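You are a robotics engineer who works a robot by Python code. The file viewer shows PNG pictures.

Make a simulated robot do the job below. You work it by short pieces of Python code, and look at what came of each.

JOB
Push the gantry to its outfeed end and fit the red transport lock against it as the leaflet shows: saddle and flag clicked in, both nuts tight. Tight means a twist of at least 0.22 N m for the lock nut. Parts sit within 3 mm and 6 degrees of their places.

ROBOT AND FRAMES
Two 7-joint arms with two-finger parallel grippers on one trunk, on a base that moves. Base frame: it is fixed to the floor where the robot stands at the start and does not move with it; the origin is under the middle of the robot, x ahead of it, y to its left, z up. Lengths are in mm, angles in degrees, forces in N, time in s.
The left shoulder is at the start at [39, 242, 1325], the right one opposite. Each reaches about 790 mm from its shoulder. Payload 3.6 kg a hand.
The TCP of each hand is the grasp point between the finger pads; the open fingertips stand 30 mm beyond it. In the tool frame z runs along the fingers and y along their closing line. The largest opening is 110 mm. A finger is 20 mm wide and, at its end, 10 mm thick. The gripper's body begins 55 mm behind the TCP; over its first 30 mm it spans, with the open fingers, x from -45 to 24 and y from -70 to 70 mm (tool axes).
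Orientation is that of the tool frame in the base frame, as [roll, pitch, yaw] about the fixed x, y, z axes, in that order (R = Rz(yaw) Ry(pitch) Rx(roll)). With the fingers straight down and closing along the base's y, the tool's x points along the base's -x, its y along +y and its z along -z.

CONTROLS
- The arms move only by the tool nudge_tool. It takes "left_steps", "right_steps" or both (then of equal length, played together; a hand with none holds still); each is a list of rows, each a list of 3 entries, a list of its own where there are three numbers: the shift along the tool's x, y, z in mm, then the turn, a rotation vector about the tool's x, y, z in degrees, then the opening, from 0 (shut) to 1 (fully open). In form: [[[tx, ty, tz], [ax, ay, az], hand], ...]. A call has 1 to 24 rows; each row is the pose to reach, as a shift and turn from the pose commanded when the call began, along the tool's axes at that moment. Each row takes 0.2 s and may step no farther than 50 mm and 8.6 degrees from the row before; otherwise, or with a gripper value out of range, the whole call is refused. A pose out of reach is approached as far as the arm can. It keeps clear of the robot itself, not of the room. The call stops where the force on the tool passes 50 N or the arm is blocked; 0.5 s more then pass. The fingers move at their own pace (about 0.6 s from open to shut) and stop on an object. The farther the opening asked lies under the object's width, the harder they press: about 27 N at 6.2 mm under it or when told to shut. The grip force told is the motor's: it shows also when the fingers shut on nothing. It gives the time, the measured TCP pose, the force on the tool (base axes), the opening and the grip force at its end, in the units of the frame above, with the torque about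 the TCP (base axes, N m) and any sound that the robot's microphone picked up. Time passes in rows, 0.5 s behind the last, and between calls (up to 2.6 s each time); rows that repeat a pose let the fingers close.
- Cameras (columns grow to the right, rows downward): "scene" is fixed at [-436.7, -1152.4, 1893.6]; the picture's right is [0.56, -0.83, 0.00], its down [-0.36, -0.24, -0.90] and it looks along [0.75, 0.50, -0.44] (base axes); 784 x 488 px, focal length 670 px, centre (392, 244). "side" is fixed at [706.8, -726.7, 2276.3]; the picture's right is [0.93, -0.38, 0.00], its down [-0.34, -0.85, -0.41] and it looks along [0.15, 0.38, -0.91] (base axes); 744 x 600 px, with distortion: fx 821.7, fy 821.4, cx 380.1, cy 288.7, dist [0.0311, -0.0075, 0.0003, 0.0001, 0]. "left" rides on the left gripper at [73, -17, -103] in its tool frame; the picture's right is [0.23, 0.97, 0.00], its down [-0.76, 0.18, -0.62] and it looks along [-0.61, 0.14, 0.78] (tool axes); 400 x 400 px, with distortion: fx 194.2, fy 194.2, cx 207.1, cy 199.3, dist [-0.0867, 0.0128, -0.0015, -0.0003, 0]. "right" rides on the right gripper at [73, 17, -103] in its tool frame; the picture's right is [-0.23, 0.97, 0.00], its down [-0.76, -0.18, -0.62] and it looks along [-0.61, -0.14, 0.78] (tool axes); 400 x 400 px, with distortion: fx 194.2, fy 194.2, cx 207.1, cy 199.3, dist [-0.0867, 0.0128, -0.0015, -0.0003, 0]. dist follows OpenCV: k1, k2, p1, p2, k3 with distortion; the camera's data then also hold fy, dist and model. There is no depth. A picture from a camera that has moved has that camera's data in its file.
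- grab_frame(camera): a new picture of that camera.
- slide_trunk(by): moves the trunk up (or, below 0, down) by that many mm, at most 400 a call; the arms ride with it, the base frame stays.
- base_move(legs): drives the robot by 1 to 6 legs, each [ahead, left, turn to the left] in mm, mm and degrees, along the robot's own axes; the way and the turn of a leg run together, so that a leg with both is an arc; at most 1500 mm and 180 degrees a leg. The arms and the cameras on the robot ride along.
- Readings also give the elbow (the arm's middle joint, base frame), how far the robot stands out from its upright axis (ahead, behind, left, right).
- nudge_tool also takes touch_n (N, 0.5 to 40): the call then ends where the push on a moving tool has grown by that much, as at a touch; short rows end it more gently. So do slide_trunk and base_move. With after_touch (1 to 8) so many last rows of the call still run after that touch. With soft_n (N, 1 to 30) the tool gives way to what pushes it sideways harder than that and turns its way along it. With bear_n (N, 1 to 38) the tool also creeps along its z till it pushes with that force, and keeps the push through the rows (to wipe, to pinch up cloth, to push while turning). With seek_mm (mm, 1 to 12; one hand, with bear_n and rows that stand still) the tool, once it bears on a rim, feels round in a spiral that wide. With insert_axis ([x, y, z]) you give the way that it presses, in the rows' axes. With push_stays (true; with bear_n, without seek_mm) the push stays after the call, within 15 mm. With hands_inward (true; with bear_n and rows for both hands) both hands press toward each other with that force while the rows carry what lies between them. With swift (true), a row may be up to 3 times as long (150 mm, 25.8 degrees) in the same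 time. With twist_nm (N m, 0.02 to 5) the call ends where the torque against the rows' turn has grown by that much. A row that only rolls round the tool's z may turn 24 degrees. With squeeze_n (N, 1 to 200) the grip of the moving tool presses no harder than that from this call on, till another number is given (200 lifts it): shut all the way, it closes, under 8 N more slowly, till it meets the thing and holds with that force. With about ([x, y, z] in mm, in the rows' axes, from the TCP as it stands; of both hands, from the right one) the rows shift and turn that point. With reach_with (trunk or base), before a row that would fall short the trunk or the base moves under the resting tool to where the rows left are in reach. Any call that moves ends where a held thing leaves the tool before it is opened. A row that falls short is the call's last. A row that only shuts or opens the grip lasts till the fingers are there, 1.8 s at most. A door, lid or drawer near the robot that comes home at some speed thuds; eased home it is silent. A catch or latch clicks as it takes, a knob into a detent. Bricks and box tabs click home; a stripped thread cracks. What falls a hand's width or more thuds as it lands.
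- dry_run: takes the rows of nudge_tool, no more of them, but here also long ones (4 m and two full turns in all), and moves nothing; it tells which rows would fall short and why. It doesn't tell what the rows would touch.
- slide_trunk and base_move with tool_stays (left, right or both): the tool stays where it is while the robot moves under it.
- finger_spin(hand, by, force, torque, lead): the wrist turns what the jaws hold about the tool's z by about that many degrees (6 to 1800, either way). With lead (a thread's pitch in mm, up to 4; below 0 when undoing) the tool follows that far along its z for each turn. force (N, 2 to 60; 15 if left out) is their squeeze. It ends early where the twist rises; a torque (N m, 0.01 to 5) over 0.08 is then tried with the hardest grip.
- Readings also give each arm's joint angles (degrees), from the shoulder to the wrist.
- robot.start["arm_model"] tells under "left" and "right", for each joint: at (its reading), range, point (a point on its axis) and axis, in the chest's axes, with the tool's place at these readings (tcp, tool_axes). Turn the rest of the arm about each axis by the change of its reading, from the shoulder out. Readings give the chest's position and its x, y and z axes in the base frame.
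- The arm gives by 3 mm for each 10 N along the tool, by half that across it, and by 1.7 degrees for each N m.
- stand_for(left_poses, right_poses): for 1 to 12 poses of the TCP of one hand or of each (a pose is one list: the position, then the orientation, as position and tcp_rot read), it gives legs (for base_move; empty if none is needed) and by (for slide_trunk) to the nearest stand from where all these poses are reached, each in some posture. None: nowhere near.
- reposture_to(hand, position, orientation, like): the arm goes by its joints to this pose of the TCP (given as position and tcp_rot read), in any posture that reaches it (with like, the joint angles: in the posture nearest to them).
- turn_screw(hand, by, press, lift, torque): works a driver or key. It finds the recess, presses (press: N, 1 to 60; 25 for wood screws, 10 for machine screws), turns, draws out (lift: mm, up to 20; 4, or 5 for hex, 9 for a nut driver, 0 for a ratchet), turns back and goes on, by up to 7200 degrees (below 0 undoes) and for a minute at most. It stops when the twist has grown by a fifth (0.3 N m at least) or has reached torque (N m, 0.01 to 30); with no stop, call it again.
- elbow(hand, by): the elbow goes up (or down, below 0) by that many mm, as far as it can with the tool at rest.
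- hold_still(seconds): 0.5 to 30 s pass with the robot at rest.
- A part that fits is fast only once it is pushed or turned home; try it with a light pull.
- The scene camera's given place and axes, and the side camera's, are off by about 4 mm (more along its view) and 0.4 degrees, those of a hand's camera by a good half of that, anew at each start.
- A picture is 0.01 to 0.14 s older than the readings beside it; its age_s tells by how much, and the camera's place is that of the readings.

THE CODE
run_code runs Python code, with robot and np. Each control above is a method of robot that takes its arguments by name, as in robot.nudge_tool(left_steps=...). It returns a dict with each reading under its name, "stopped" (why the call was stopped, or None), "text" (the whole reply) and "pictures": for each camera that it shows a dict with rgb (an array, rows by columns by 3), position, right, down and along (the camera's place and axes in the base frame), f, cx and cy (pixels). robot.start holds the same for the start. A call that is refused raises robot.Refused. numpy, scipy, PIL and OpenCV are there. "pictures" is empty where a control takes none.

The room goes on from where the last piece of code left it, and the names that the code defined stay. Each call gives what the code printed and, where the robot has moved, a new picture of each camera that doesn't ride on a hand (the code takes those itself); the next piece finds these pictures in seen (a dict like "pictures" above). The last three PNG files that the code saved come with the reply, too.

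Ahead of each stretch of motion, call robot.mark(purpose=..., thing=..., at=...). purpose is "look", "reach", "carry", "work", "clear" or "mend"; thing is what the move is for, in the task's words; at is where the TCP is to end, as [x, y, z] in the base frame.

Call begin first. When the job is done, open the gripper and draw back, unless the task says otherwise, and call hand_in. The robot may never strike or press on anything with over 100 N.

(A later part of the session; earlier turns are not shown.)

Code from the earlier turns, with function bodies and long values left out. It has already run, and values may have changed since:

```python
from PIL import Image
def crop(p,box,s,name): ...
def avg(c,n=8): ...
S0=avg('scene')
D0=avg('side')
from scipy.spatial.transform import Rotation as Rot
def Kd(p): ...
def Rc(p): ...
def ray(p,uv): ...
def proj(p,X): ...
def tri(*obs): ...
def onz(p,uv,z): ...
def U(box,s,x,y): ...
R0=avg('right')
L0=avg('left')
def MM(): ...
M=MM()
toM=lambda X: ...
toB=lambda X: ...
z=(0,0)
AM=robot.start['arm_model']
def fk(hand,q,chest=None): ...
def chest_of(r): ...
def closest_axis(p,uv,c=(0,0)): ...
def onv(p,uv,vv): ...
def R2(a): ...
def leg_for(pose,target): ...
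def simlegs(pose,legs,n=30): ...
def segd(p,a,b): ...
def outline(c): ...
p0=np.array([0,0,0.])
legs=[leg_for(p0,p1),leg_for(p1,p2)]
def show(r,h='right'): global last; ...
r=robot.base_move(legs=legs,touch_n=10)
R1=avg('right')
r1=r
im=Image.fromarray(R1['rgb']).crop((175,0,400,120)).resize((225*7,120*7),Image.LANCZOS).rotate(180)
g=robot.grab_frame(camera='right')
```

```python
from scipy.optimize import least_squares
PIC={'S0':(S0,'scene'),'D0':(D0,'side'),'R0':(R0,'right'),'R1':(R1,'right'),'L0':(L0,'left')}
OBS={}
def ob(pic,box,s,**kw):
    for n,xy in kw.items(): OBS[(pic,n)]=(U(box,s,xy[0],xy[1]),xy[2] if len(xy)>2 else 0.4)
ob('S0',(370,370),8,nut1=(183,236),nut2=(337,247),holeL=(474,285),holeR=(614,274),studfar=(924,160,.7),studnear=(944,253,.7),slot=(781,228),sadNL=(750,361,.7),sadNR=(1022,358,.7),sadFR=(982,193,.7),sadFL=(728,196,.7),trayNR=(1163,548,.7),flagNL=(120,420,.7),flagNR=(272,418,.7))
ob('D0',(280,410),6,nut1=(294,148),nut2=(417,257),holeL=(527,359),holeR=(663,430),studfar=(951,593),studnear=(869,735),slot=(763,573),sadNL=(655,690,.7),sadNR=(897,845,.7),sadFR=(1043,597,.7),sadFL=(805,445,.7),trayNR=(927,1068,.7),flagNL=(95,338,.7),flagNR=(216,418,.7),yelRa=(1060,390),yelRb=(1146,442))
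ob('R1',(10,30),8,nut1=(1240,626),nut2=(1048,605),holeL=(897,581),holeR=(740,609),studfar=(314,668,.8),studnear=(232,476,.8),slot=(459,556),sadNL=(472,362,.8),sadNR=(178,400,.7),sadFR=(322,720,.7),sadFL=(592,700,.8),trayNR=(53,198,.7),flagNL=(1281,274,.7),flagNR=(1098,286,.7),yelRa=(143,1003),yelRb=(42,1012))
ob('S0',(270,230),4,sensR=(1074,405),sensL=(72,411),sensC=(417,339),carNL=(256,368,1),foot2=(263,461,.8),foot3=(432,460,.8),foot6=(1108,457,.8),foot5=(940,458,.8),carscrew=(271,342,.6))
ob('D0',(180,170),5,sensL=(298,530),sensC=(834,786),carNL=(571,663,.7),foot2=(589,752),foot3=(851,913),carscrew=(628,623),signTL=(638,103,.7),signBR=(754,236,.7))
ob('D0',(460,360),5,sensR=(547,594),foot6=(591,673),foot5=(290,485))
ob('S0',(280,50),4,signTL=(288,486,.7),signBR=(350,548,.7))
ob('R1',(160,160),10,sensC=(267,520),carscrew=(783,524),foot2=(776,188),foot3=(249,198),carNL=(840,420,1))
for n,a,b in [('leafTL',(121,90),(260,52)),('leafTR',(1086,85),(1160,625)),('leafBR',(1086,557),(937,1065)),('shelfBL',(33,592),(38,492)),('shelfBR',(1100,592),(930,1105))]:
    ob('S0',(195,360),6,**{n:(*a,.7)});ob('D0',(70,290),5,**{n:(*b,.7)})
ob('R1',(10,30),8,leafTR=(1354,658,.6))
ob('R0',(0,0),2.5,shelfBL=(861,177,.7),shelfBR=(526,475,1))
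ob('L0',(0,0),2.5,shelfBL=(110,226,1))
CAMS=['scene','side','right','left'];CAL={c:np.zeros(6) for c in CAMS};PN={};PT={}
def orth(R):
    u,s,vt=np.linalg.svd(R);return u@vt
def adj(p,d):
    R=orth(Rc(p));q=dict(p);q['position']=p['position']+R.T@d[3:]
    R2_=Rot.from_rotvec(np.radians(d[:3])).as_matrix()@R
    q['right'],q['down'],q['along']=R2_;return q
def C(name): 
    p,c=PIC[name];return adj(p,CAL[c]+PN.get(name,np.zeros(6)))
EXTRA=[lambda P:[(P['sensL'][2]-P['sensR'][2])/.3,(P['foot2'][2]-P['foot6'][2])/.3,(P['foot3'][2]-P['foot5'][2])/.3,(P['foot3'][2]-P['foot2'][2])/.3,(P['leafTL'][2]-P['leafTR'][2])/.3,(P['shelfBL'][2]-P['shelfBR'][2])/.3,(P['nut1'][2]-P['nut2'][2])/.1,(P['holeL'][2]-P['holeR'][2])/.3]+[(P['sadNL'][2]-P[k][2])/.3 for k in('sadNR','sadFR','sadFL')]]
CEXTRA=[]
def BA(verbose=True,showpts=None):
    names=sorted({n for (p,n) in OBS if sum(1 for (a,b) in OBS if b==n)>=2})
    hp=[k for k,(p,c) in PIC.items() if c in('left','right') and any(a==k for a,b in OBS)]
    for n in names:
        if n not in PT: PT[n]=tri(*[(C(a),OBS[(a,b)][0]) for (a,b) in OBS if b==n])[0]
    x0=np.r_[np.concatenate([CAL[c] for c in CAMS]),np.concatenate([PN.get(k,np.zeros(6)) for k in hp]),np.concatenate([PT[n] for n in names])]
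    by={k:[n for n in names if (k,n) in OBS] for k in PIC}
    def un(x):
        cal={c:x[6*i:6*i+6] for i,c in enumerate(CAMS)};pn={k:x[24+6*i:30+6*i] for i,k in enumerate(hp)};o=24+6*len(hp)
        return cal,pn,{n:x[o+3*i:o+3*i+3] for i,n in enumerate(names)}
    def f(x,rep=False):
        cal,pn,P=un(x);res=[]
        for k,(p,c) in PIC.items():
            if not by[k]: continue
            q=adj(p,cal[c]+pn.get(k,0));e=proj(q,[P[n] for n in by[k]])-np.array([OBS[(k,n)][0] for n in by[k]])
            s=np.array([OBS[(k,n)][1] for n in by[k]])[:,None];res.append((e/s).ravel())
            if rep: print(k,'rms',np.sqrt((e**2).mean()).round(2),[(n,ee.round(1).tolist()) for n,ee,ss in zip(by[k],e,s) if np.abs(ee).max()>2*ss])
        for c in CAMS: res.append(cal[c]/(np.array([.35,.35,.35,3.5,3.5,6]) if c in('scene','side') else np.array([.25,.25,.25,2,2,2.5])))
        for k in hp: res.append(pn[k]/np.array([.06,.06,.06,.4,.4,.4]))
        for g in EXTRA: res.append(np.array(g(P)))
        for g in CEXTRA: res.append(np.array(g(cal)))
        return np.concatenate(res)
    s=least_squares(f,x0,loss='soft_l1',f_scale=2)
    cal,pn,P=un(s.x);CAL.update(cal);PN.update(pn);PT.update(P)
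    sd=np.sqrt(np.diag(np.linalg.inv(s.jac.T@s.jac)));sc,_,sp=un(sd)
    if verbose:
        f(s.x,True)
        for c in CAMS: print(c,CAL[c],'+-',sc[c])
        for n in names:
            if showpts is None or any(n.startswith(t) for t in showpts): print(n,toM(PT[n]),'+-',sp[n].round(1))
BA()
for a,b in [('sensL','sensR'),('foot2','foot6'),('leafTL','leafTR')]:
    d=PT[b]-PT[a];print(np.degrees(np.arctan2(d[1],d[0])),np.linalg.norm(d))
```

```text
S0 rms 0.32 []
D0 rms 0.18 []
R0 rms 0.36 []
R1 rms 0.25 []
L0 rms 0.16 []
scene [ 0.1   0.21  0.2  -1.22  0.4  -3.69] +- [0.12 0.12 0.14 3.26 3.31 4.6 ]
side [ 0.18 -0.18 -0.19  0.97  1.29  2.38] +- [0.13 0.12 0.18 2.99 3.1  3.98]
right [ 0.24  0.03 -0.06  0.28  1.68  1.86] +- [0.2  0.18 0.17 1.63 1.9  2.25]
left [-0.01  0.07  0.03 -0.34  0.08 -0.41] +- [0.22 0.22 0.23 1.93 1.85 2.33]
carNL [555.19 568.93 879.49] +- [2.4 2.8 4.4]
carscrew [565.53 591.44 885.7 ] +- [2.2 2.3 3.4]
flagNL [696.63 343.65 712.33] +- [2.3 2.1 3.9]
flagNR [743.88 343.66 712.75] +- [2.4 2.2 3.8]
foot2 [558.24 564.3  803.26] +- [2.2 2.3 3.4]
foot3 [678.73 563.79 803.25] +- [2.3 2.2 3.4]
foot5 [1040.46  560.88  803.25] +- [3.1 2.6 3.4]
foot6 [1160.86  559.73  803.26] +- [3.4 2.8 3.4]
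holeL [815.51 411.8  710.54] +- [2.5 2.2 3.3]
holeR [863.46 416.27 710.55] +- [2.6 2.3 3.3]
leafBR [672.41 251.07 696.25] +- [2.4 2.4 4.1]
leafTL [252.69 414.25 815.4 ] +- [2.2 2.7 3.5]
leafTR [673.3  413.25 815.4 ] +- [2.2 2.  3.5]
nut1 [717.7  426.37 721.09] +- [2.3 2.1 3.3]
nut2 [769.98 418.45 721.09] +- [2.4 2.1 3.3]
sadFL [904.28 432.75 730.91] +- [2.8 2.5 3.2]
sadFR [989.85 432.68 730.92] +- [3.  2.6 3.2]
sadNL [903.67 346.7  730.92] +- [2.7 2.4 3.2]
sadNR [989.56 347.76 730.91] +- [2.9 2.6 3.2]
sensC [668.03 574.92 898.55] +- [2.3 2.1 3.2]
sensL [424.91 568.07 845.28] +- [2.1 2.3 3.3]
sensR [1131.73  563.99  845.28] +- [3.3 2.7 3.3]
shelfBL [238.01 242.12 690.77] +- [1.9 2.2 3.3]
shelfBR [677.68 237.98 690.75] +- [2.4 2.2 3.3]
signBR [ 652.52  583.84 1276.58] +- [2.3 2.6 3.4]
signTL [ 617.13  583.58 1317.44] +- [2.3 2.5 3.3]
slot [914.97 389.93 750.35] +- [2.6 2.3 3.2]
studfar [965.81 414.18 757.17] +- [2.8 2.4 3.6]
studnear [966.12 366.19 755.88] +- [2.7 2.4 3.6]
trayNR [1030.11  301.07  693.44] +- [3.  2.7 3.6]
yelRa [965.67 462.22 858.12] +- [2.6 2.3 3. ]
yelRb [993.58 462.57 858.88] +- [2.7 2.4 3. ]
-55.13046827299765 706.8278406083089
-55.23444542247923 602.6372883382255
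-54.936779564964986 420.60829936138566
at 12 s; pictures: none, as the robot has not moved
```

```python
TH=-55.1;M=MM()
def line_vz(*obs):
    A=np.zeros((2,2));b=np.zeros(2);rs=[]
    for k,uv in obs:
        o,d=ray(C(k),uv);o=toM(o)[1:];d=toM(d)[1:];d/=np.linalg.norm(d);Q=np.eye(2)-np.outer(d,d);A+=Q;b+=Q@o;rs.append((o,Q))
    X=np.linalg.solve(A,b);return X,[round(float(np.linalg.norm(Q@(X-o))),2) for o,Q in rs]
print('rail near top',line_vz(('S0',U((270,230),4,200,378)),('D0',U((180,170),5,400,552)),('R1',U((160,160),10,1000,413))))
print('rail far top',line_vz(('S0',U((270,230),4,200,324)),('D0',U((180,170),5,520,421)),('R1',U((0,0),3.5,400,792))))
print('car near top',line_vz(('S0',U((270,230),4,350,367)),('D0',U((180,170),5,700,745)),('R1',U((160,160),10,600,426))))
def pose(r=None,h='right'):
    r=r or last
    return toM(r[h+'_position']),M.T@Rot.from_euler('xyz',r[h+'_tcp_rot'],degrees=True).as_matrix()
def ori(xdeg,tilt=0,side=0):
    # tool x toward azimuth xdeg (machine frame), fingers down; tilt>0 leans the wrist toward the camera side
    x=np.array([np.cos(np.radians(xdeg)),np.sin(np.radians(xdeg)),0]);zz=np.array([0,0,-1.]);R=np.c_[x,np.cross(zz,x),zz]
    return R@Rot.from_euler('y',-tilt,degrees=True).as_matrix()@Rot.from_euler('x',side,degrees=True).as_matrix()
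from scipy.interpolate import PchipInterpolator
from scipy.spatial.transform import RotationSpline
GR={'right':1.,'left':1.}
def path(wps,h='right',step=40,ang=7.5,start=None,ease=True,nmin=2):
    p0,R0_=start or pose(h=h)
    Ps=[p0];Rs=[R0_];G=[GR[h]]
    for w in wps:
        Ps.append(Ps[-1] if w[0] is None else np.array(w[0],float));Rs.append(Rs[-1] if len(w)<2 or w[1] is None else w[1]);G.append(G[-1] if len(w)<3 or w[2] is None else w[2])
    t=[0]
    for i in range(1,len(Ps)): t.append(t[-1]+max(np.linalg.norm(Ps[i]-Ps[i-1])/step,np.degrees(Rot.from_matrix(Rs[i-1].T@Rs[i]).magnitude())/ang,.05))
    fp=PchipInterpolator(t,np.array(Ps));fg=PchipInterpolator(t,G)
    Q=Rot.from_matrix(np.array(Rs)).as_quat()
    for i in range(1,len(Q)):
        if Q[i]@Q[i-1]<0:Q[i]*=-1
    fq=PchipInterpolator(t,Q);fr=lambda s:Rot.from_quat(fq(s))
    ts=np.linspace(0,t[-1],600);pp=fp(ts);rr=fr(ts)
    s=np.r_[0,np.cumsum(np.maximum(np.maximum(np.linalg.norm(np.diff(pp,axis=0),axis=1)/step,np.degrees((rr[:-1].inv()*rr[1:]).magnitude())/ang),1e-6))]
    n=max(nmin,int(np.ceil(s[-1]+(1 if ease else 0))))
    w=np.ones(n)
    if ease and n>2: w[0]=w[-1]=.5
    tt=np.interp(np.cumsum(w)/w.sum()*s[-1],s,ts)
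    return [(fp(a),fr(a).as_matrix(),float(np.clip(fg(a),0,1))) for a in tt]
def rows_of(ps,h='right',start=None):
    p0,R0_=start or pose(h=h)
    return [[(R0_.T@(p-p0)).tolist(),np.degrees(Rot.from_matrix(R0_.T@R).as_rotvec()).tolist(),g] for p,R,g in ps]
def dry(wps,h='right',**k):
    rows=rows_of(path(wps,h,**k),h);d=robot.dry_run(**{h+'_steps':rows});print(len(rows),'rows:',d['text']);return d
def go(wps,h='right',step=40,ang=7.5,ease=True,hold=0,nmin=2,**kw):
    rows=rows_of(path(wps,h,step,ang,ease=ease,nmin=nmin),h);rows+=[rows[-1]]*hold
    r=robot.nudge_tool(**{h+'_steps':rows},**kw);GR[h]=rows[-1][2];show(r,h);return r
def mark(p,t,at): robot.mark(purpose=p,thing=t,at=[round(float(a),1) for a in toB(at)])
last=r1
print(pose())
for n in ['carNL','carscrew','sensC']:print(n,toM(PT[n]))
d=dry([((520,480,1030),ori(-135,5),.5),((490,605,965),ori(180,12),0)]);print(d)
```

```text
rail near top (array([578.21, 868.13]), [1.17, 0.9, 1.94])
rail far top (array([645.84, 870.22]), [0.61, 0.28, 0.85])
car near top (array([570.86, 880.47]), [0.53, 0.41, 0.88])
(array([ 619.84,  398.78, 1073.7 ]), array([[ 0.21, -0.98, -0.  ],
       [-0.98, -0.21, -0.  ],
       [-0.  ,  0.  , -1.  ]]))
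carNL [552.21 571.83 879.49]
carscrew [562.42 594.39 885.7 ]
sensC [665.01 578.41 898.55]
15 rows: right hand would fall short: row 11, 12, 13, 14, 15 (row 11: joint 1, 2 at its end (1 is at the shoulder); short by 9.0 mm and 3.0 degrees; another posture of the arm reaches the last pose; with reach_with the robot looks for a place from which the rows are in reach)
{'stopped': None, 'text': 'right hand would fall short: row 11, 12, 13, 14, 15 (row 11: joint 1, 2 at its end (1 is at the shoulder); short by 9.0 mm and 3.0 degrees; another posture of the arm reaches the last pose; with reach_with the robot looks for a place from which the rows are in reach)', 'right hand would fall short': 'row 11, 12, 13, 14, 15 (row 11: joint 1, 2 at its end (1 is at the shoulder); short by 9.0 mm and 3.0 degrees; another posture of the arm reaches the last pose; with reach_with the robot looks for a place from which the rows are in reach)', 'pictures': {}}
at 12 s; pictures: scene, side
```

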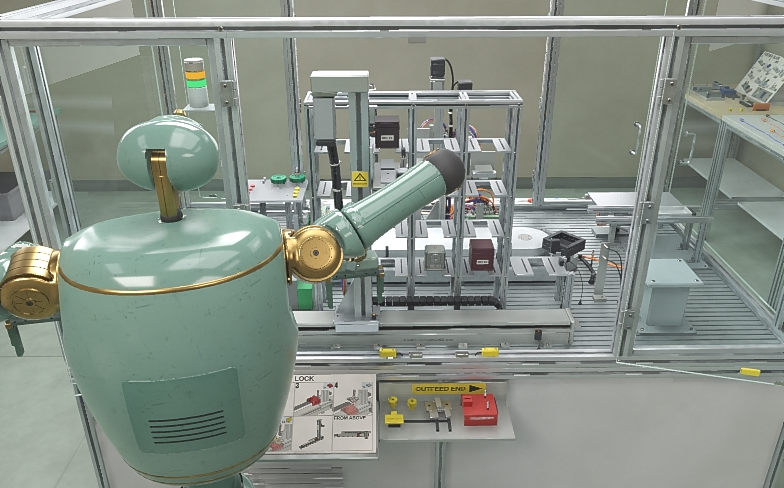

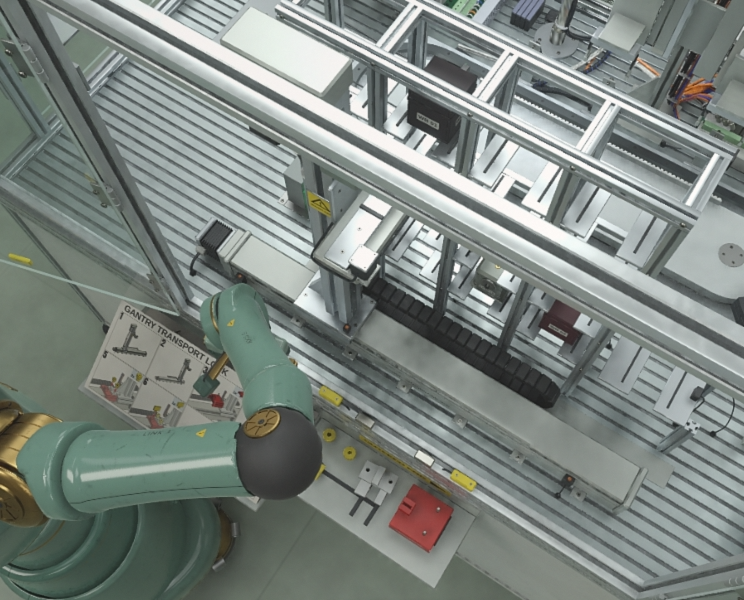

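```python
def chestM(r): c,A=chest_of(r);return toM(c),M.T@A
LIM=np.array(AM['right']['range'])
def ik(p,R,q0,ch,h='right',ez=None,w=.02):
    def f(q):
        t,RR,Ps,As=fk(h,q,ch)
        e=[t-p,np.degrees(Rot.from_matrix(orth(RR)@R.T).as_rotvec())*3,(q-q0)*w*.1]
        if ez is not None: e.append([(Ps[3,2]-ez)*.02])
        return np.concatenate(e)
    s=least_squares(f,np.clip(q0,LIM[:,0]+1,LIM[:,1]-1),bounds=(LIM[:,0],LIM[:,1]),max_nfev=60)
    return s.x,np.linalg.norm(s.fun[:6]),fk(h,s.x,ch)[2]
ch=chestM(r1)
rng=np.random.default_rng(0);sol=[]
for i in range(14):
    q,e,Ps=ik(np.array([490,605,965.]),ori(180,12),rng.uniform(LIM[:,0],LIM[:,1]),ch,ez=1230)
    if e<1 and not any(np.abs(q-s).max()<15 for s in sol): sol.append(q);print(q.round(),Ps[3].round(),Ps[5].round())
def P6(p,R): return toB(p).tolist()+Rot.from_matrix(M@R).as_euler('xyz',degrees=True).tolist()
print(robot.stand_for(right_poses=[P6((1010,612,890),ori(180)),P6((945,395,735),ori(180)),P6((840,418,750),ori(90,-8)),P6((716,430,735),ori(-90,15)),P6((1030,636,930),ori(180))])['text'])
```

```text
[  51.   20.  -39.   65.  164.  130. -104.] [ 601.  358. 1140.] [ 450.  605. 1151.]
[  96.  -23.  136.   65. -116.  -57.   96.] [ 398.  376. 1319.] [ 450.  605. 1151.]
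[  96.  -23.  136.   65.   33.   57. -115.] [ 398.  376. 1319.] [ 450.  605. 1151.]
[  52.  -23.   44.   65.   86.  112. -140.] [ 410.  318. 1148.] [ 451.  605. 1151.]
[  73.   31.  -88.   65. -142.  101.  -73.] [ 635.  397. 1230.] [ 450.  605. 1151.]
legs: [[0.0, -300.0, 0.0]]
by: -100.0
at 12 s; pictures: scene, side
```

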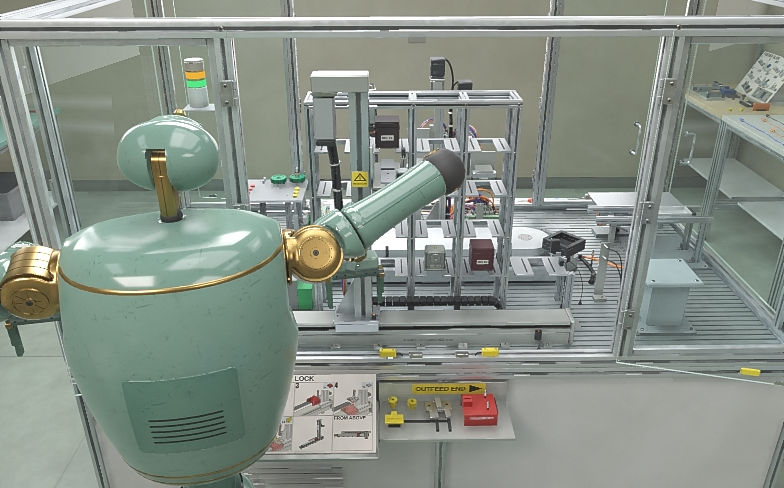

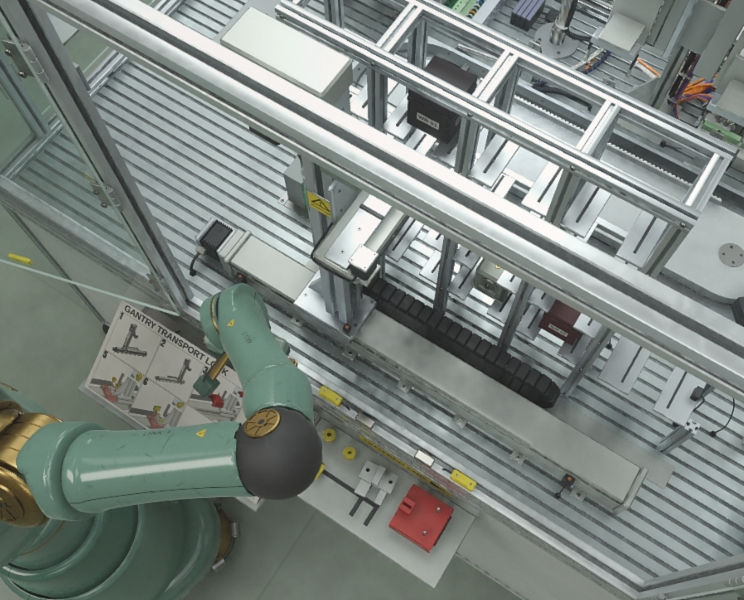

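```python
qc=np.array(r1['right_joint angles'])
for tp,tR,ez in [((490,605,965),ori(180,12),1260),((500,450,1040),ori(-150,5),1330),((500,380,1040),ori(-150,5),1330)]:
    q,e,Ps=ik(np.array(tp,float),tR,np.array([73,31,-88,65,-142,101,-73.]),ch,ez=ez);print(tp,q.round(),e)
    for s in np.linspace(0,1,7):
        t,R,Ps,As=fk('right',qc+(q-qc)*s,ch);print('   ',t.round(),'wrist',Ps[5].round(),'elb',Ps[3].round())
for dz in (0,-100):
  ch2=(ch[0]+[350,30,dz],ch[1])
  for tp,tR in [((1010,612,890),ori(180)),((945,395,735),ori(180)),((840,418,750),ori(90,-8)),((716,430,735),ori(-90,15)),((716,430,735),ori(90,-15)),((1030,636,930),ori(180)),((720,360,720),ori(90,-35)),((980,610,915),ori(-90,55)),((720,360,720),ori(-90,35)),((980,610,915),ori(90,-55))]:
    q,e,Ps=ik(np.array(tp,float),tR,np.array([73,31,-88,65,-142,101,-73.]),ch2,ez=(1325+dz+tp[2]+190)/2+30);print(dz,tp,q.round(),round(e,1),Ps[3].round())
```

```text
(490, 605, 965) [  81.   30. -104.   65. -127.   92.  -67.] 5.838373936158306e-05
    [ 619.  397. 1075.] wrist [ 619.  397. 1264.] elb [ 810.  262. 1434.]
    [ 692.  425. 1051.] wrist [ 701.  417. 1241.] elb [ 851.  211. 1379.]
    [709. 434. 994.] wrist [ 737.  432. 1182.] elb [ 859.  199. 1302.]
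    [666. 449. 934.] wrist [ 709.  464. 1118.] elb [ 834.  229. 1232.]
    [593. 480. 900.] wrist [ 633.  511. 1083.] elb [ 781.  289. 1195.]
    [528. 530. 906.] wrist [ 538.  561. 1093.] elb [ 709.  356. 1205.]
    [490. 605. 965.] wrist [ 450.  605. 1151.] elb [ 630.  406. 1260.]
(500, 450, 1040) [  98.   53. -115.  119. -127.   88.  -66.] 0.0001083336034834977
    [ 619.  397. 1075.] wrist [ 619.  397. 1264.] elb [ 810.  262. 1434.]
    [ 660.  395. 1067.] wrist [ 670.  391. 1257.] elb [ 846.  211. 1400.]
    [ 651.  390. 1043.] wrist [ 681.  389. 1230.] elb [ 861.  193. 1344.]
    [ 604.  394. 1020.] wrist [ 651.  400. 1204.] elb [ 854.  212. 1291.]
    [ 546.  403. 1012.] wrist [ 595.  418. 1195.] elb [ 827.  260. 1264.]
    [ 505.  419. 1018.] wrist [ 532.  432. 1206.] elb [ 789.  317. 1277.]
    [ 500.  450. 1040.] wrist [ 486.  442. 1229.] elb [ 745.  361. 1330.]
(500, 380, 1040) [  98.   56. -118.  134. -134.   90.  -54.] 0.00013739039402974228
    [ 619.  397. 1075.] wrist [ 619.  397. 1264.] elb [ 810.  262. 1434.]
    [ 653.  383. 1067.] wrist [ 662.  381. 1257.] elb [ 846.  211. 1402.]
    [ 638.  368. 1044.] wrist [ 665.  371. 1232.] elb [ 861.  191. 1348.]
    [ 588.  361. 1027.] wrist [ 632.  371. 1211.] elb [ 856.  208. 1296.]
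    [ 532.  359. 1022.] wrist [ 577.  376. 1205.] elb [ 832.  253. 1269.]
    [ 497.  362. 1027.] wrist [ 522.  376. 1214.] elb [ 796.  309. 1280.]
    [ 500.  380. 1040.] wrist [ 486.  372. 1229.] elb [ 756.  352. 1330.]
0 (1010, 612, 890) [  69.   51. -100.   63. -110.   68.  -83.] 0.0 [1088.  378. 1232.]
0 (945, 395, 735) [  43.   51. -103.   87. -144.   48.  -32.] 0.0 [1103.  317. 1155.]
0 (840, 418, 750) [  59.   36. -123.   89. -156.   51.   88.] 0.0 [1024.  379. 1161.]
0 (716, 430, 735) [  64.    9. -137.   75. -152.   51.  -72.] 0.0 [ 883.  399. 1155.]
0 (716, 430, 735) [  64.    9. -136.   75. -153.   51.  107.] 0.0 [ 884.  399. 1154.]
0 (1030, 636, 930) [  75.   51. -101.   59. -107.   73.  -91.] 0.0 [1088.  385. 1252.]
0 (720, 360, 720) [  58.   -4. -147.   74. -164.   72.  122.] 38.4 [ 824.  366. 1129.]
0 (980, 610, 915) [  -2.   34.   -3.   93. -164.   36. -172.] 27.5 [1080.  180. 1065.]
0 (720, 360, 720) [  58.   -4. -147.   74. -164.   72.  -58.] 38.4 [ 824.  366. 1129.]
0 (980, 610, 915) [   3.    0.   28.   94. -164.   47.  -43.] 19.3 [ 920.  168. 1013.]
-100 (1010, 612, 890) [  81.   59. -100.   77. -115.   82.  -83.] 0.0 [1121.  365. 1182.]
-100 (945, 395, 735) [  46.   64.  -95.  109. -148.   65.  -37.] 0.0 [1150.  299. 1105.]
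-100 (840, 418, 750) [  67.   46. -118.  111. -157.   67.   80.] 0.0 [1071.  381. 1112.]
-100 (716, 430, 735) [  73.   19. -127.   98. -157.   69.  -81.] 0.0 [ 933.  426. 1105.]
-100 (716, 430, 735) [  73.   20. -127.   98. -157.   69.   99.] 0.0 [ 933.  426. 1104.]
-100 (1030, 636, 930) [  88.   58. -103.   71. -112.   87.  -91.] 0.0 [1117.  372. 1202.]
-100 (720, 360, 720) [  76.   -4. -147.  101. -164.   85.  127.] 33.6 [ 814.  413. 1111.]
-100 (980, 610, 915) [  -1.   48.   -2.  109. -164.   54. -165.] 30.2 [1134.  199. 1014.]
-100 (720, 360, 720) [  76.   -4. -147.  101. -164.   85.  -53.] 33.7 [ 814.  413. 1111.]
-100 (980, 610, 915) [  -1.   48.   -2.  109. -164.   54.   15.] 30.2 [1134.  199. 1015.]
at 12 s; pictures: none, as the robot has not moved
```

```python
tp=np.array([495,440,1025.]);tR=ori(-160,7)
q,e,Ps=ik(tp,tR,np.array([73,31,-88,65,-142,101,-73.]),ch,ez=1300);print(q.round(),Ps[3])
mark('reach','gantry',(535,612,902))
p6=P6(tp,tR)
r=robot.reposture_to(hand='right',position=p6[:3],orientation=p6[3:],like=q.tolist());show(r)
def snap(name,c='right',n=4):
    p=avg(c,n);PIC[name]=(p,c);globals()[name]=p;PO[name]=pose(h=c) if c in('left','right') else None;return p
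PO={}
snap('R2');crop(R2,(0,0,400,260),3.5,'a.png')
d=dry([((488,560,990),ori(180,12),.3),((490,612,950),ori(180,12),0)])
```

```text
[  88.   52. -107.  119. -135.   96.  -57.] [ 740.7   362.62 1299.83]
t 15.8 stop: None | M [ 496.55  440.53 1024.7 ] x [-0.93 -0.34 -0.12] z [ 0.11  0.04 -0.99] F [ 0.02  0.72 -0.2 ] T [-0.01  0.01  0.  ] w 110.1 0.1
   q [87.7, 52.4, -106.0, 119.4, -135.4, 96.0, -57.1] elb [ 741.  362. 1298.] base [331.15  19.91] 46.8 chest z 1326.8
7 rows: every row is in reach
at 16 s; pictures: scene, side, a.png
```

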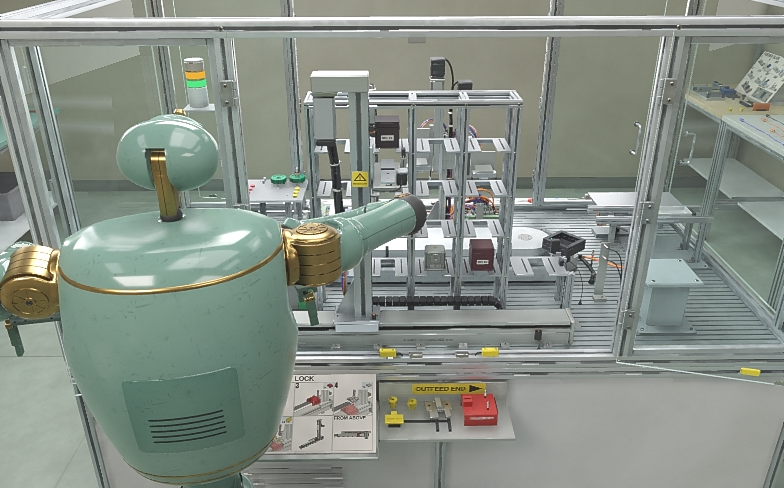

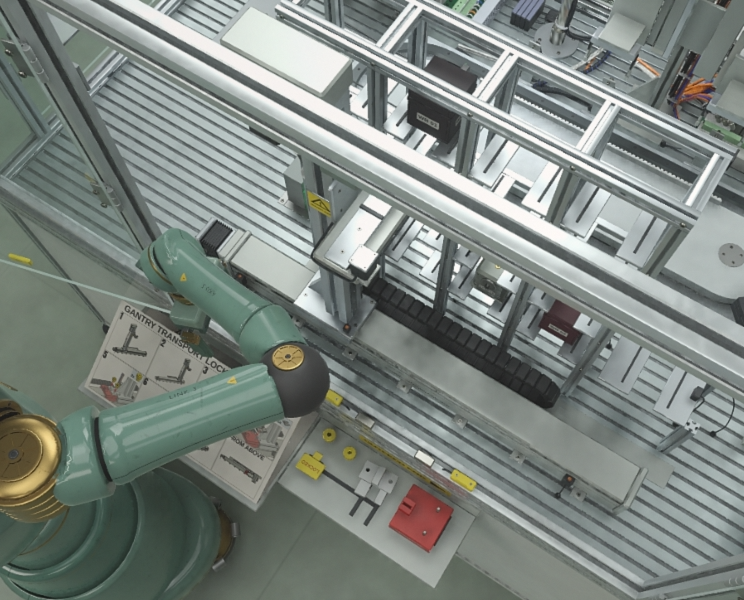

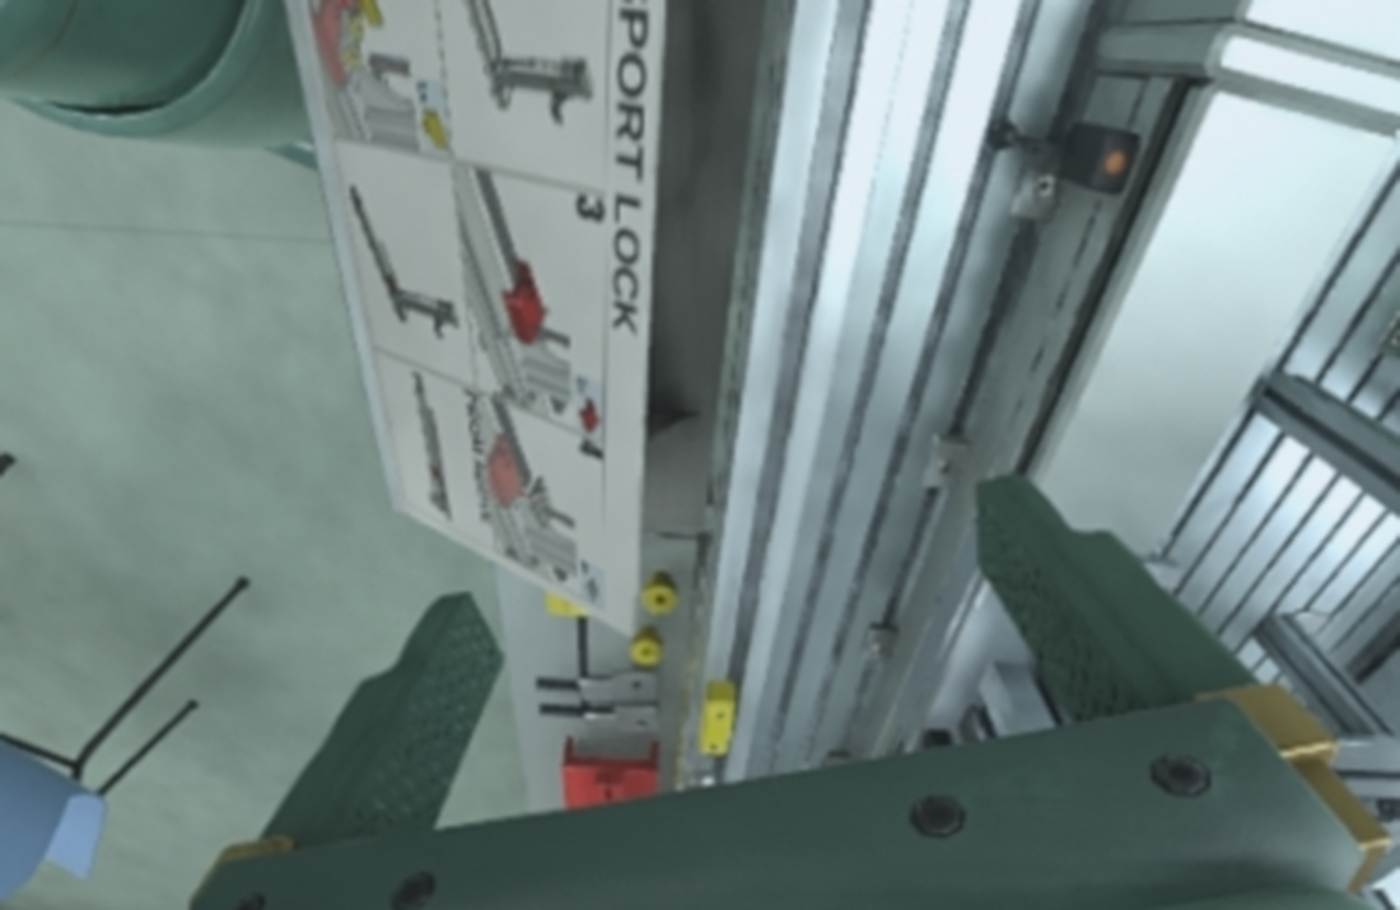

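```python
ob('R2',(0,0),3.5,sensL=(1115,161),nut1=(660,599),nut2=(646,652),leafTR=(633,636,.6),foot3=(876,641,.6),holeL=(637,686,.6),foot1=(1044,187))
ob('D0',(180,170),5,foot1=(337,598,.7))
BA(showpts=['sens','car','nut'])
print(toM(R2['position']))
X,e=tri((C('D0'),U((180,170),5,42,660)),(C('R1'),U(z,3.5,1190,517)));print('post inner',toM(X),e)
print('frame front top edge',line_vz(('R2',U(z,3.5,750,330)),('R1',U(z,3.5,800,484)),('S0',U((270,230),4,300,520))))
print('rail near top',line_vz(('S0',U((270,230),4,200,378)),('D0',U((180,170),5,400,552)),('R1',U((160,160),10,1000,413)),('R2',U(z,3.5,1122,300))))
print('rail far top',line_vz(('S0',U((270,230),4,200,324)),('D0',U((180,170),5,520,421)),('R1',U((0,0),3.5,400,792)),('R2',U(z,3.5,1305,300))))
```

```text
S0 rms 0.34 []
D0 rms 0.2 []
R0 rms 0.49 []
R1 rms 0.25 []
L0 rms 0.06 []
R2 rms 0.4 []
scene [ 0.11  0.28  0.14 -1.38  0.08 -2.03] +- [0.12 0.11 0.13 3.27 3.3  4.4 ]
side [ 0.13 -0.11 -0.21  0.84  1.03  3.71] +- [0.12 0.11 0.17 2.93 3.05 3.75]
right [ 0.19 -0.14 -0.06  1.56  2.04  2.31] +- [0.16 0.15 0.16 1.23 1.8  1.96]
left [-0.01  0.03  0.01 -0.13 -0.   -0.18] +- [0.22 0.22 0.23 1.91 1.84 2.3 ]
carNL [549.65 572.33 879.42] +- [1.6 2.2 4.4]
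carscrew [559.85 594.92 885.47] +- [1.2 1.5 3.4]
nut1 [712.78 430.52 721.52] +- [1.  1.1 3.1]
nut2 [764.99 422.81 721.52] +- [1.  1.2 3.1]
sensC [662.51 578.83 898.48] +- [1.2 1.2 3.1]
sensL [418.8  571.53 845.01] +- [1.1 1.1 3.2]
sensR [1125.86  570.34  845.01] +- [2.  1.9 3.2]
[ 410.14  427.65 1119.3 ]
post inner [368.12 476.13 840.41] [0.63, 0.63]
frame front top edge (array([458.99, 831.88]), [0.9, 1.24, 0.44])
rail near top (array([579.67, 867.96]), [1.33, 1.72, 1.02, 1.85])
rail far top (array([646.69, 870.49]), [0.83, 0.65, 0.03, 1.43])
at 16 s; pictures: none, as the robot has not moved
```

```python
r=go([((516,500,1005),ori(-172,9),.6),((520,590,965),ori(180,12),.1),((520,612,935),ori(180,12),0)],step=35)
snap('R3');crop(R3,(0,0,400,260),3.5,'a.png')
```

```text
t 17.6 stop: None | M [519.25 612.71 935.1 ] x [-0.98  0.   -0.22] z [ 0.22  0.   -0.98] F [-0.26  0.67 -0.4 ] T [-0.01 -0.01 -0.04] w 0.2 20.9
   q [77.2, 30.4, -103.1, 59.6, -126.8, 87.9, -69.2] elb [ 635.  402. 1243.] base [331.15  19.91] 46.8 chest z 1326.8
   extra {"right joints allow a turn about the tool's z of": [250.0, -100.0]}
at 18 s; pictures: scene, side, a.png
```

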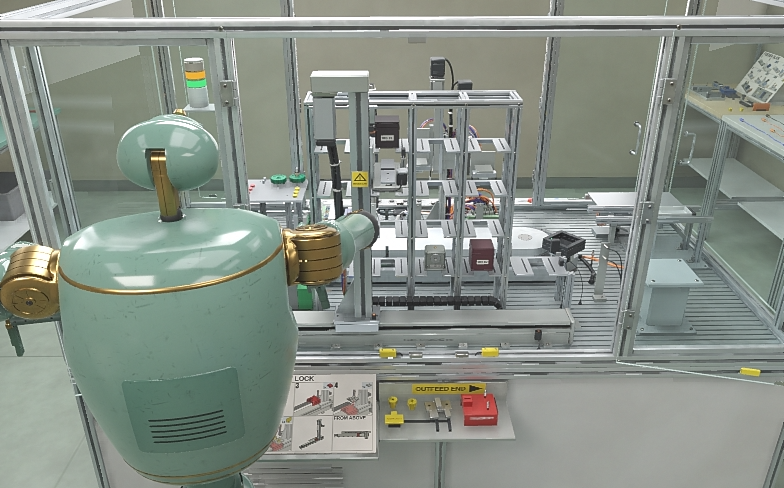

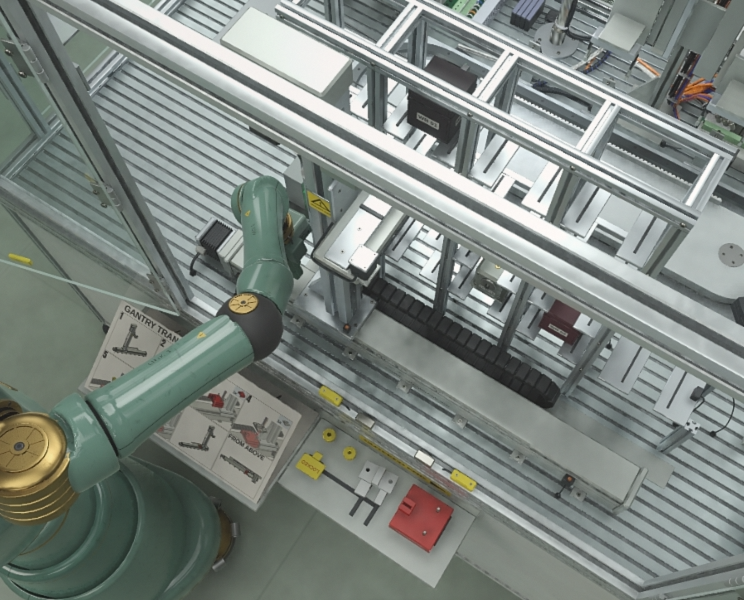

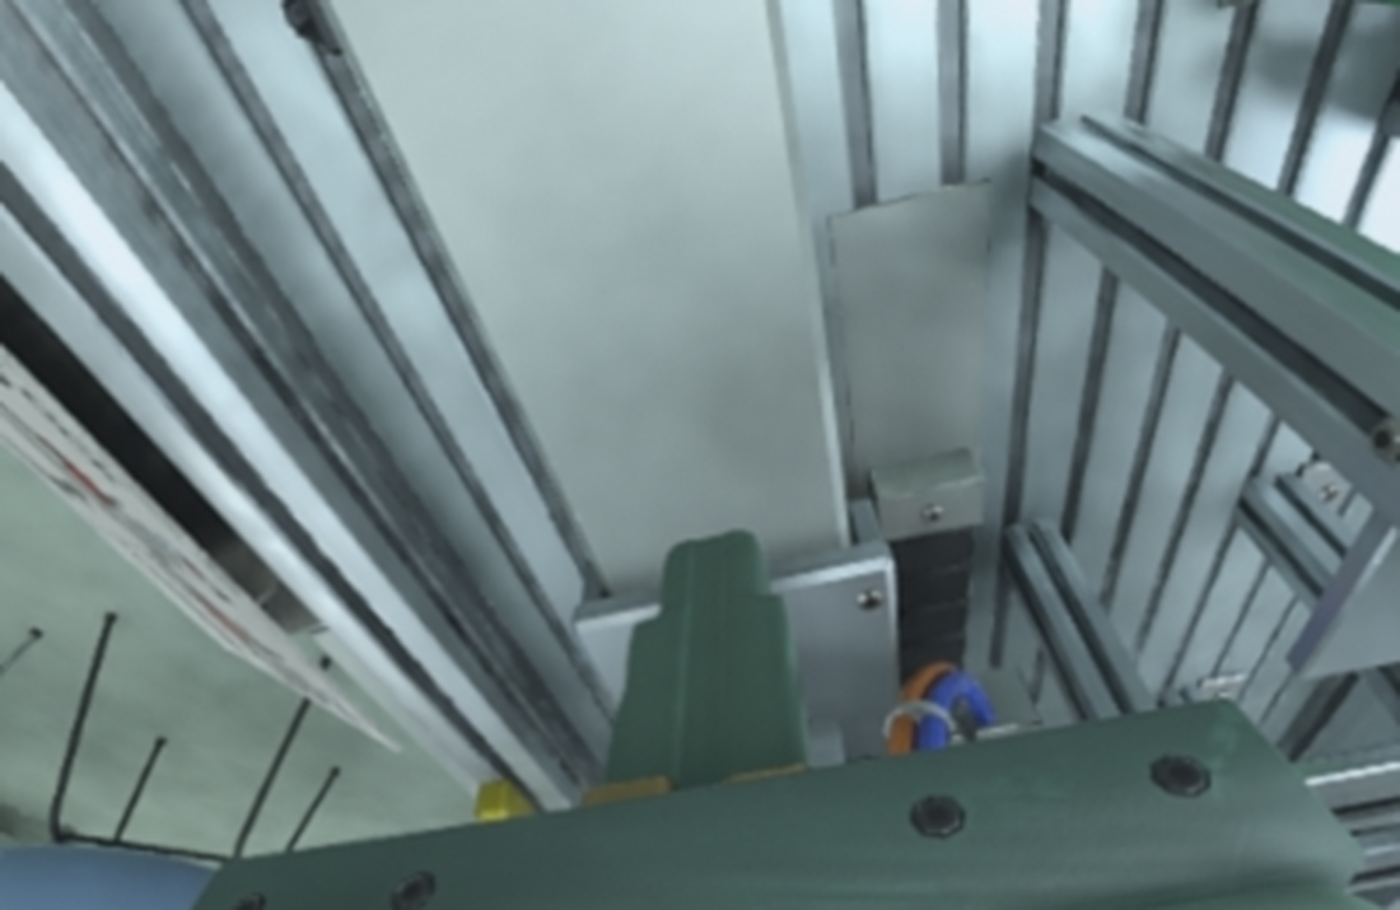

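```python
crop(R3,(150,125,300,225),9,'a.png')
print('rail near top',line_vz(('S0',U((270,230),4,200,378)),('D0',U((180,170),5,400,552)),('R1',U((160,160),10,1000,413)),('R2',U(z,3.5,1122,300)),('R3',U(z,3.5,468,300))))
print('rail far top',line_vz(('S0',U((270,230),4,200,324)),('D0',U((180,170),5,520,421)),('R1',U((0,0),3.5,400,792)),('R2',U(z,3.5,1305,300)),('R3',U(z,3.5,815,300))))
def onZ(k,uv,zz): return toM(onz(C(k),uv,zz))
def onU(k,uv,uu):
    o,d=ray(C(k),uv);o=toM(o);d=toM(d);return o+d*(uu-o[0])/d[0]
def onV(k,uv,vv): return onv(C(k),uv,vv)
for uv in [(578,625),(890,558),(868,598),(850,546),(610,597),(850,503),(872,500)]: print(uv,onU('R3',U(z,3.5,*uv),550),onZ('R3',U(z,3.5,*uv),883),onZ('R3',U(z,3.5,*uv),870))
print('cable',onU('R3',U(z,3.5,900,750),580),onU('R3',U(z,3.5,935,745),580))
p,R=PO['R3']
def pj(k,X): return proj(C(k),toB(np.atleast_2d(X)))
print((pj('R3',[p+R@np.array(a) for a in [(10,0,30),(10,10,30),(10,-10,30),(5,0,30),(0,0,30),(10,0,0),(10,0,-30)]])+.5-[150,125])*9)
```

```text
rail near top (array([577.65, 870.49]), [2.37, 0.49, 0.97, 2.26, 0.99])
rail far top (array([645.73, 871.4 ]), [1.11, 0.03, 0.03, 1.55, 0.53])
(578, 625) [550.   570.39 886.48] [553.13 568.79 883.  ] [564.79 562.8  870.  ]
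(890, 558) [550.   654.67 885.57] [552.29 655.12 883.  ] [563.88 657.35 870.  ]
(868, 598) [550.   646.62 898.26] [565.02 648.51 883.  ] [577.82 650.12 870.  ]
(850, 546) [550.   645.71 877.82] [545.64 645.19 883.  ] [556.59 646.48 870.  ]
(610, 597) [550.   579.06 877.94] [545.74 580.94 883.  ] [556.7  576.11 870.  ]
(850, 503) [550.   648.86 859.66] [532.57 646.35 883.  ] [542.28 647.75 870.  ]
(872, 500) [550.   654.94 860.39] [533.04 651.63 883.  ] [542.79 653.53 870.  ]
cable [580.   648.22 923.83] [580.   657.03 924.16]
[[449.   239.89]
 [570.   213.57]
 [330.42 266.03]
 [464.15 294.58]
 [478.72 347.17]
 [435.5  432.43]
 [415.52 722.82]]
at 18 s; pictures: a.png
```

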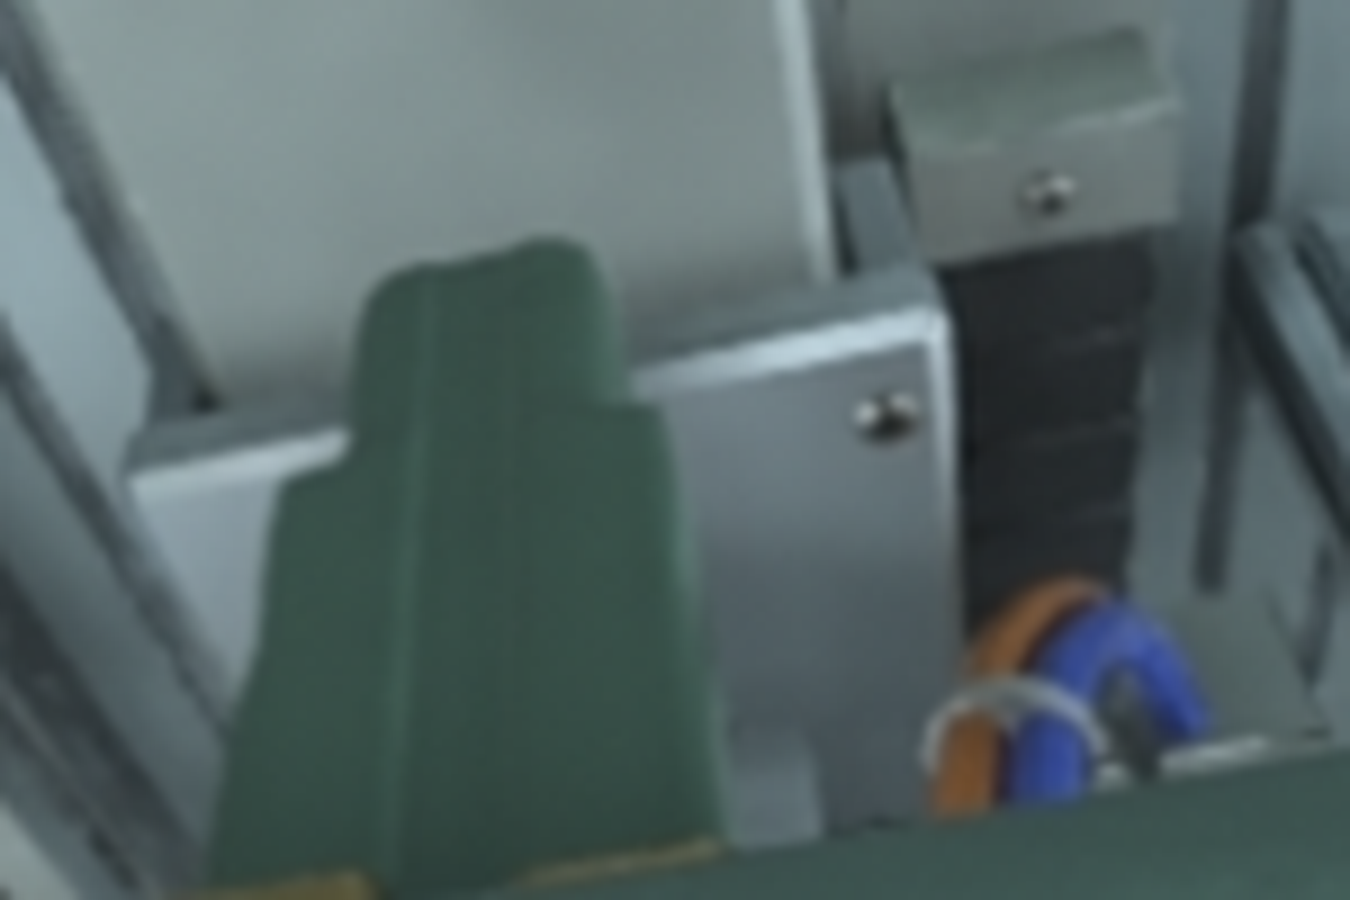

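```python
r=go([((527,612,914),ori(180,8),0)],step=15)
r=go([((527,612,896),ori(180,8),0)],step=1.5,ease=False,touch_n=2.5)
print(r['text'])
snap('R4');crop(R4,(0,0,400,260),3.5,'a.png')
```

```text
t 18.5 stop: None | M [527.66 610.62 913.1 ] x [-0.99  0.   -0.14] z [ 0.14 -0.   -0.99] F [0.84 0.15 0.3 ] T [-0.03  0.01 -0.01] w 0.2 21.1
   q [73.7, 32.3, -100.0, 58.2, -123.8, 82.4, -70.9] elb [ 648.  394. 1229.] base [331.15  19.91] 46.8 chest z 1326.8
   extra {"right joints allow a turn about the tool's z of": [260.0, -100.0]}
t 20.5 stop: stopped in row 8 (right hand): the force on the tool changed by as much as was asked; the commanded pose now lies on the row's line, as far along as the tool got | M [527.46 611.73 906.8 ] x [-0.99  0.   -0.14] z [ 0.14 -0.   -0.99] F [ 0.54 -0.62  1.4 ] T [-0.03 -0.04  0.05] w 0.2 21.2
   q [72.8, 31.3, -99.8, 56.1, -123.5, 81.5, -71.5] elb [ 639.  391. 1228.] base [331.15  19.91] 46.8 chest z 1326.8
   extra {"right joints allow a turn about the tool's z of": [260.0, -100.0], 'stopped in row 8 (right hand)': "the force on the tool changed by as much as was asked; the commanded pose now lies on the row's line, as far along as the tool got"}
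clock: 20.5
left_position: [150.5, 151.1, 1074.4]
left_tcp_rot: [-180.0, 0.1, -133.1]
left_contact_force: [-1.0, -0.2, 0.1]
left_moment: [0.0, 0.01, -0.01]
left_gripper_width: 110.1
left_gripper_force: 0.1
left_joint angles: [14.8, 80.1, -23.9, 143.2, 110.6, -110.5, 92.1]
left_elbow: [-139.0, 168.9, 1268.5]
right_position: [803.5, -82.6, 906.8]
right_tcp_rot: [180.0, 7.9, 124.8]
right_contact_force: [-0.2, -0.8, 1.4]
right_moment: [-0.05, 0.0, 0.05]
right_gripper_width: 0.2
right_gripper_force: 21.2
right_joint angles: [72.8, 31.3, -99.8, 56.1, -123.5, 81.5, -71.5]
right_elbow: [686.4, -300.6, 1228.0]
right joints allow a turn about the tool's z of: [260.0, -100.0]
trunk travel left (down, up): [-440.0, 323.0]
robot x, y, heading: [205.8, -260.2, 46.8]
stands out: [601.0, 328.0, 618.0, 447.0]
chest position: [218.5, -248.1, 1326.8]
chest axes: [[0.6829, 0.7287, -0.0514], [-0.7297, 0.6838, -0.0001], [0.0351, 0.0376, 0.9987]]
stopped in row 8 (right hand): the force on the tool changed by as much as was asked; the commanded pose now lies on the row's line, as far along as the tool got
at 20 s; pictures: scene, side, a.png
```

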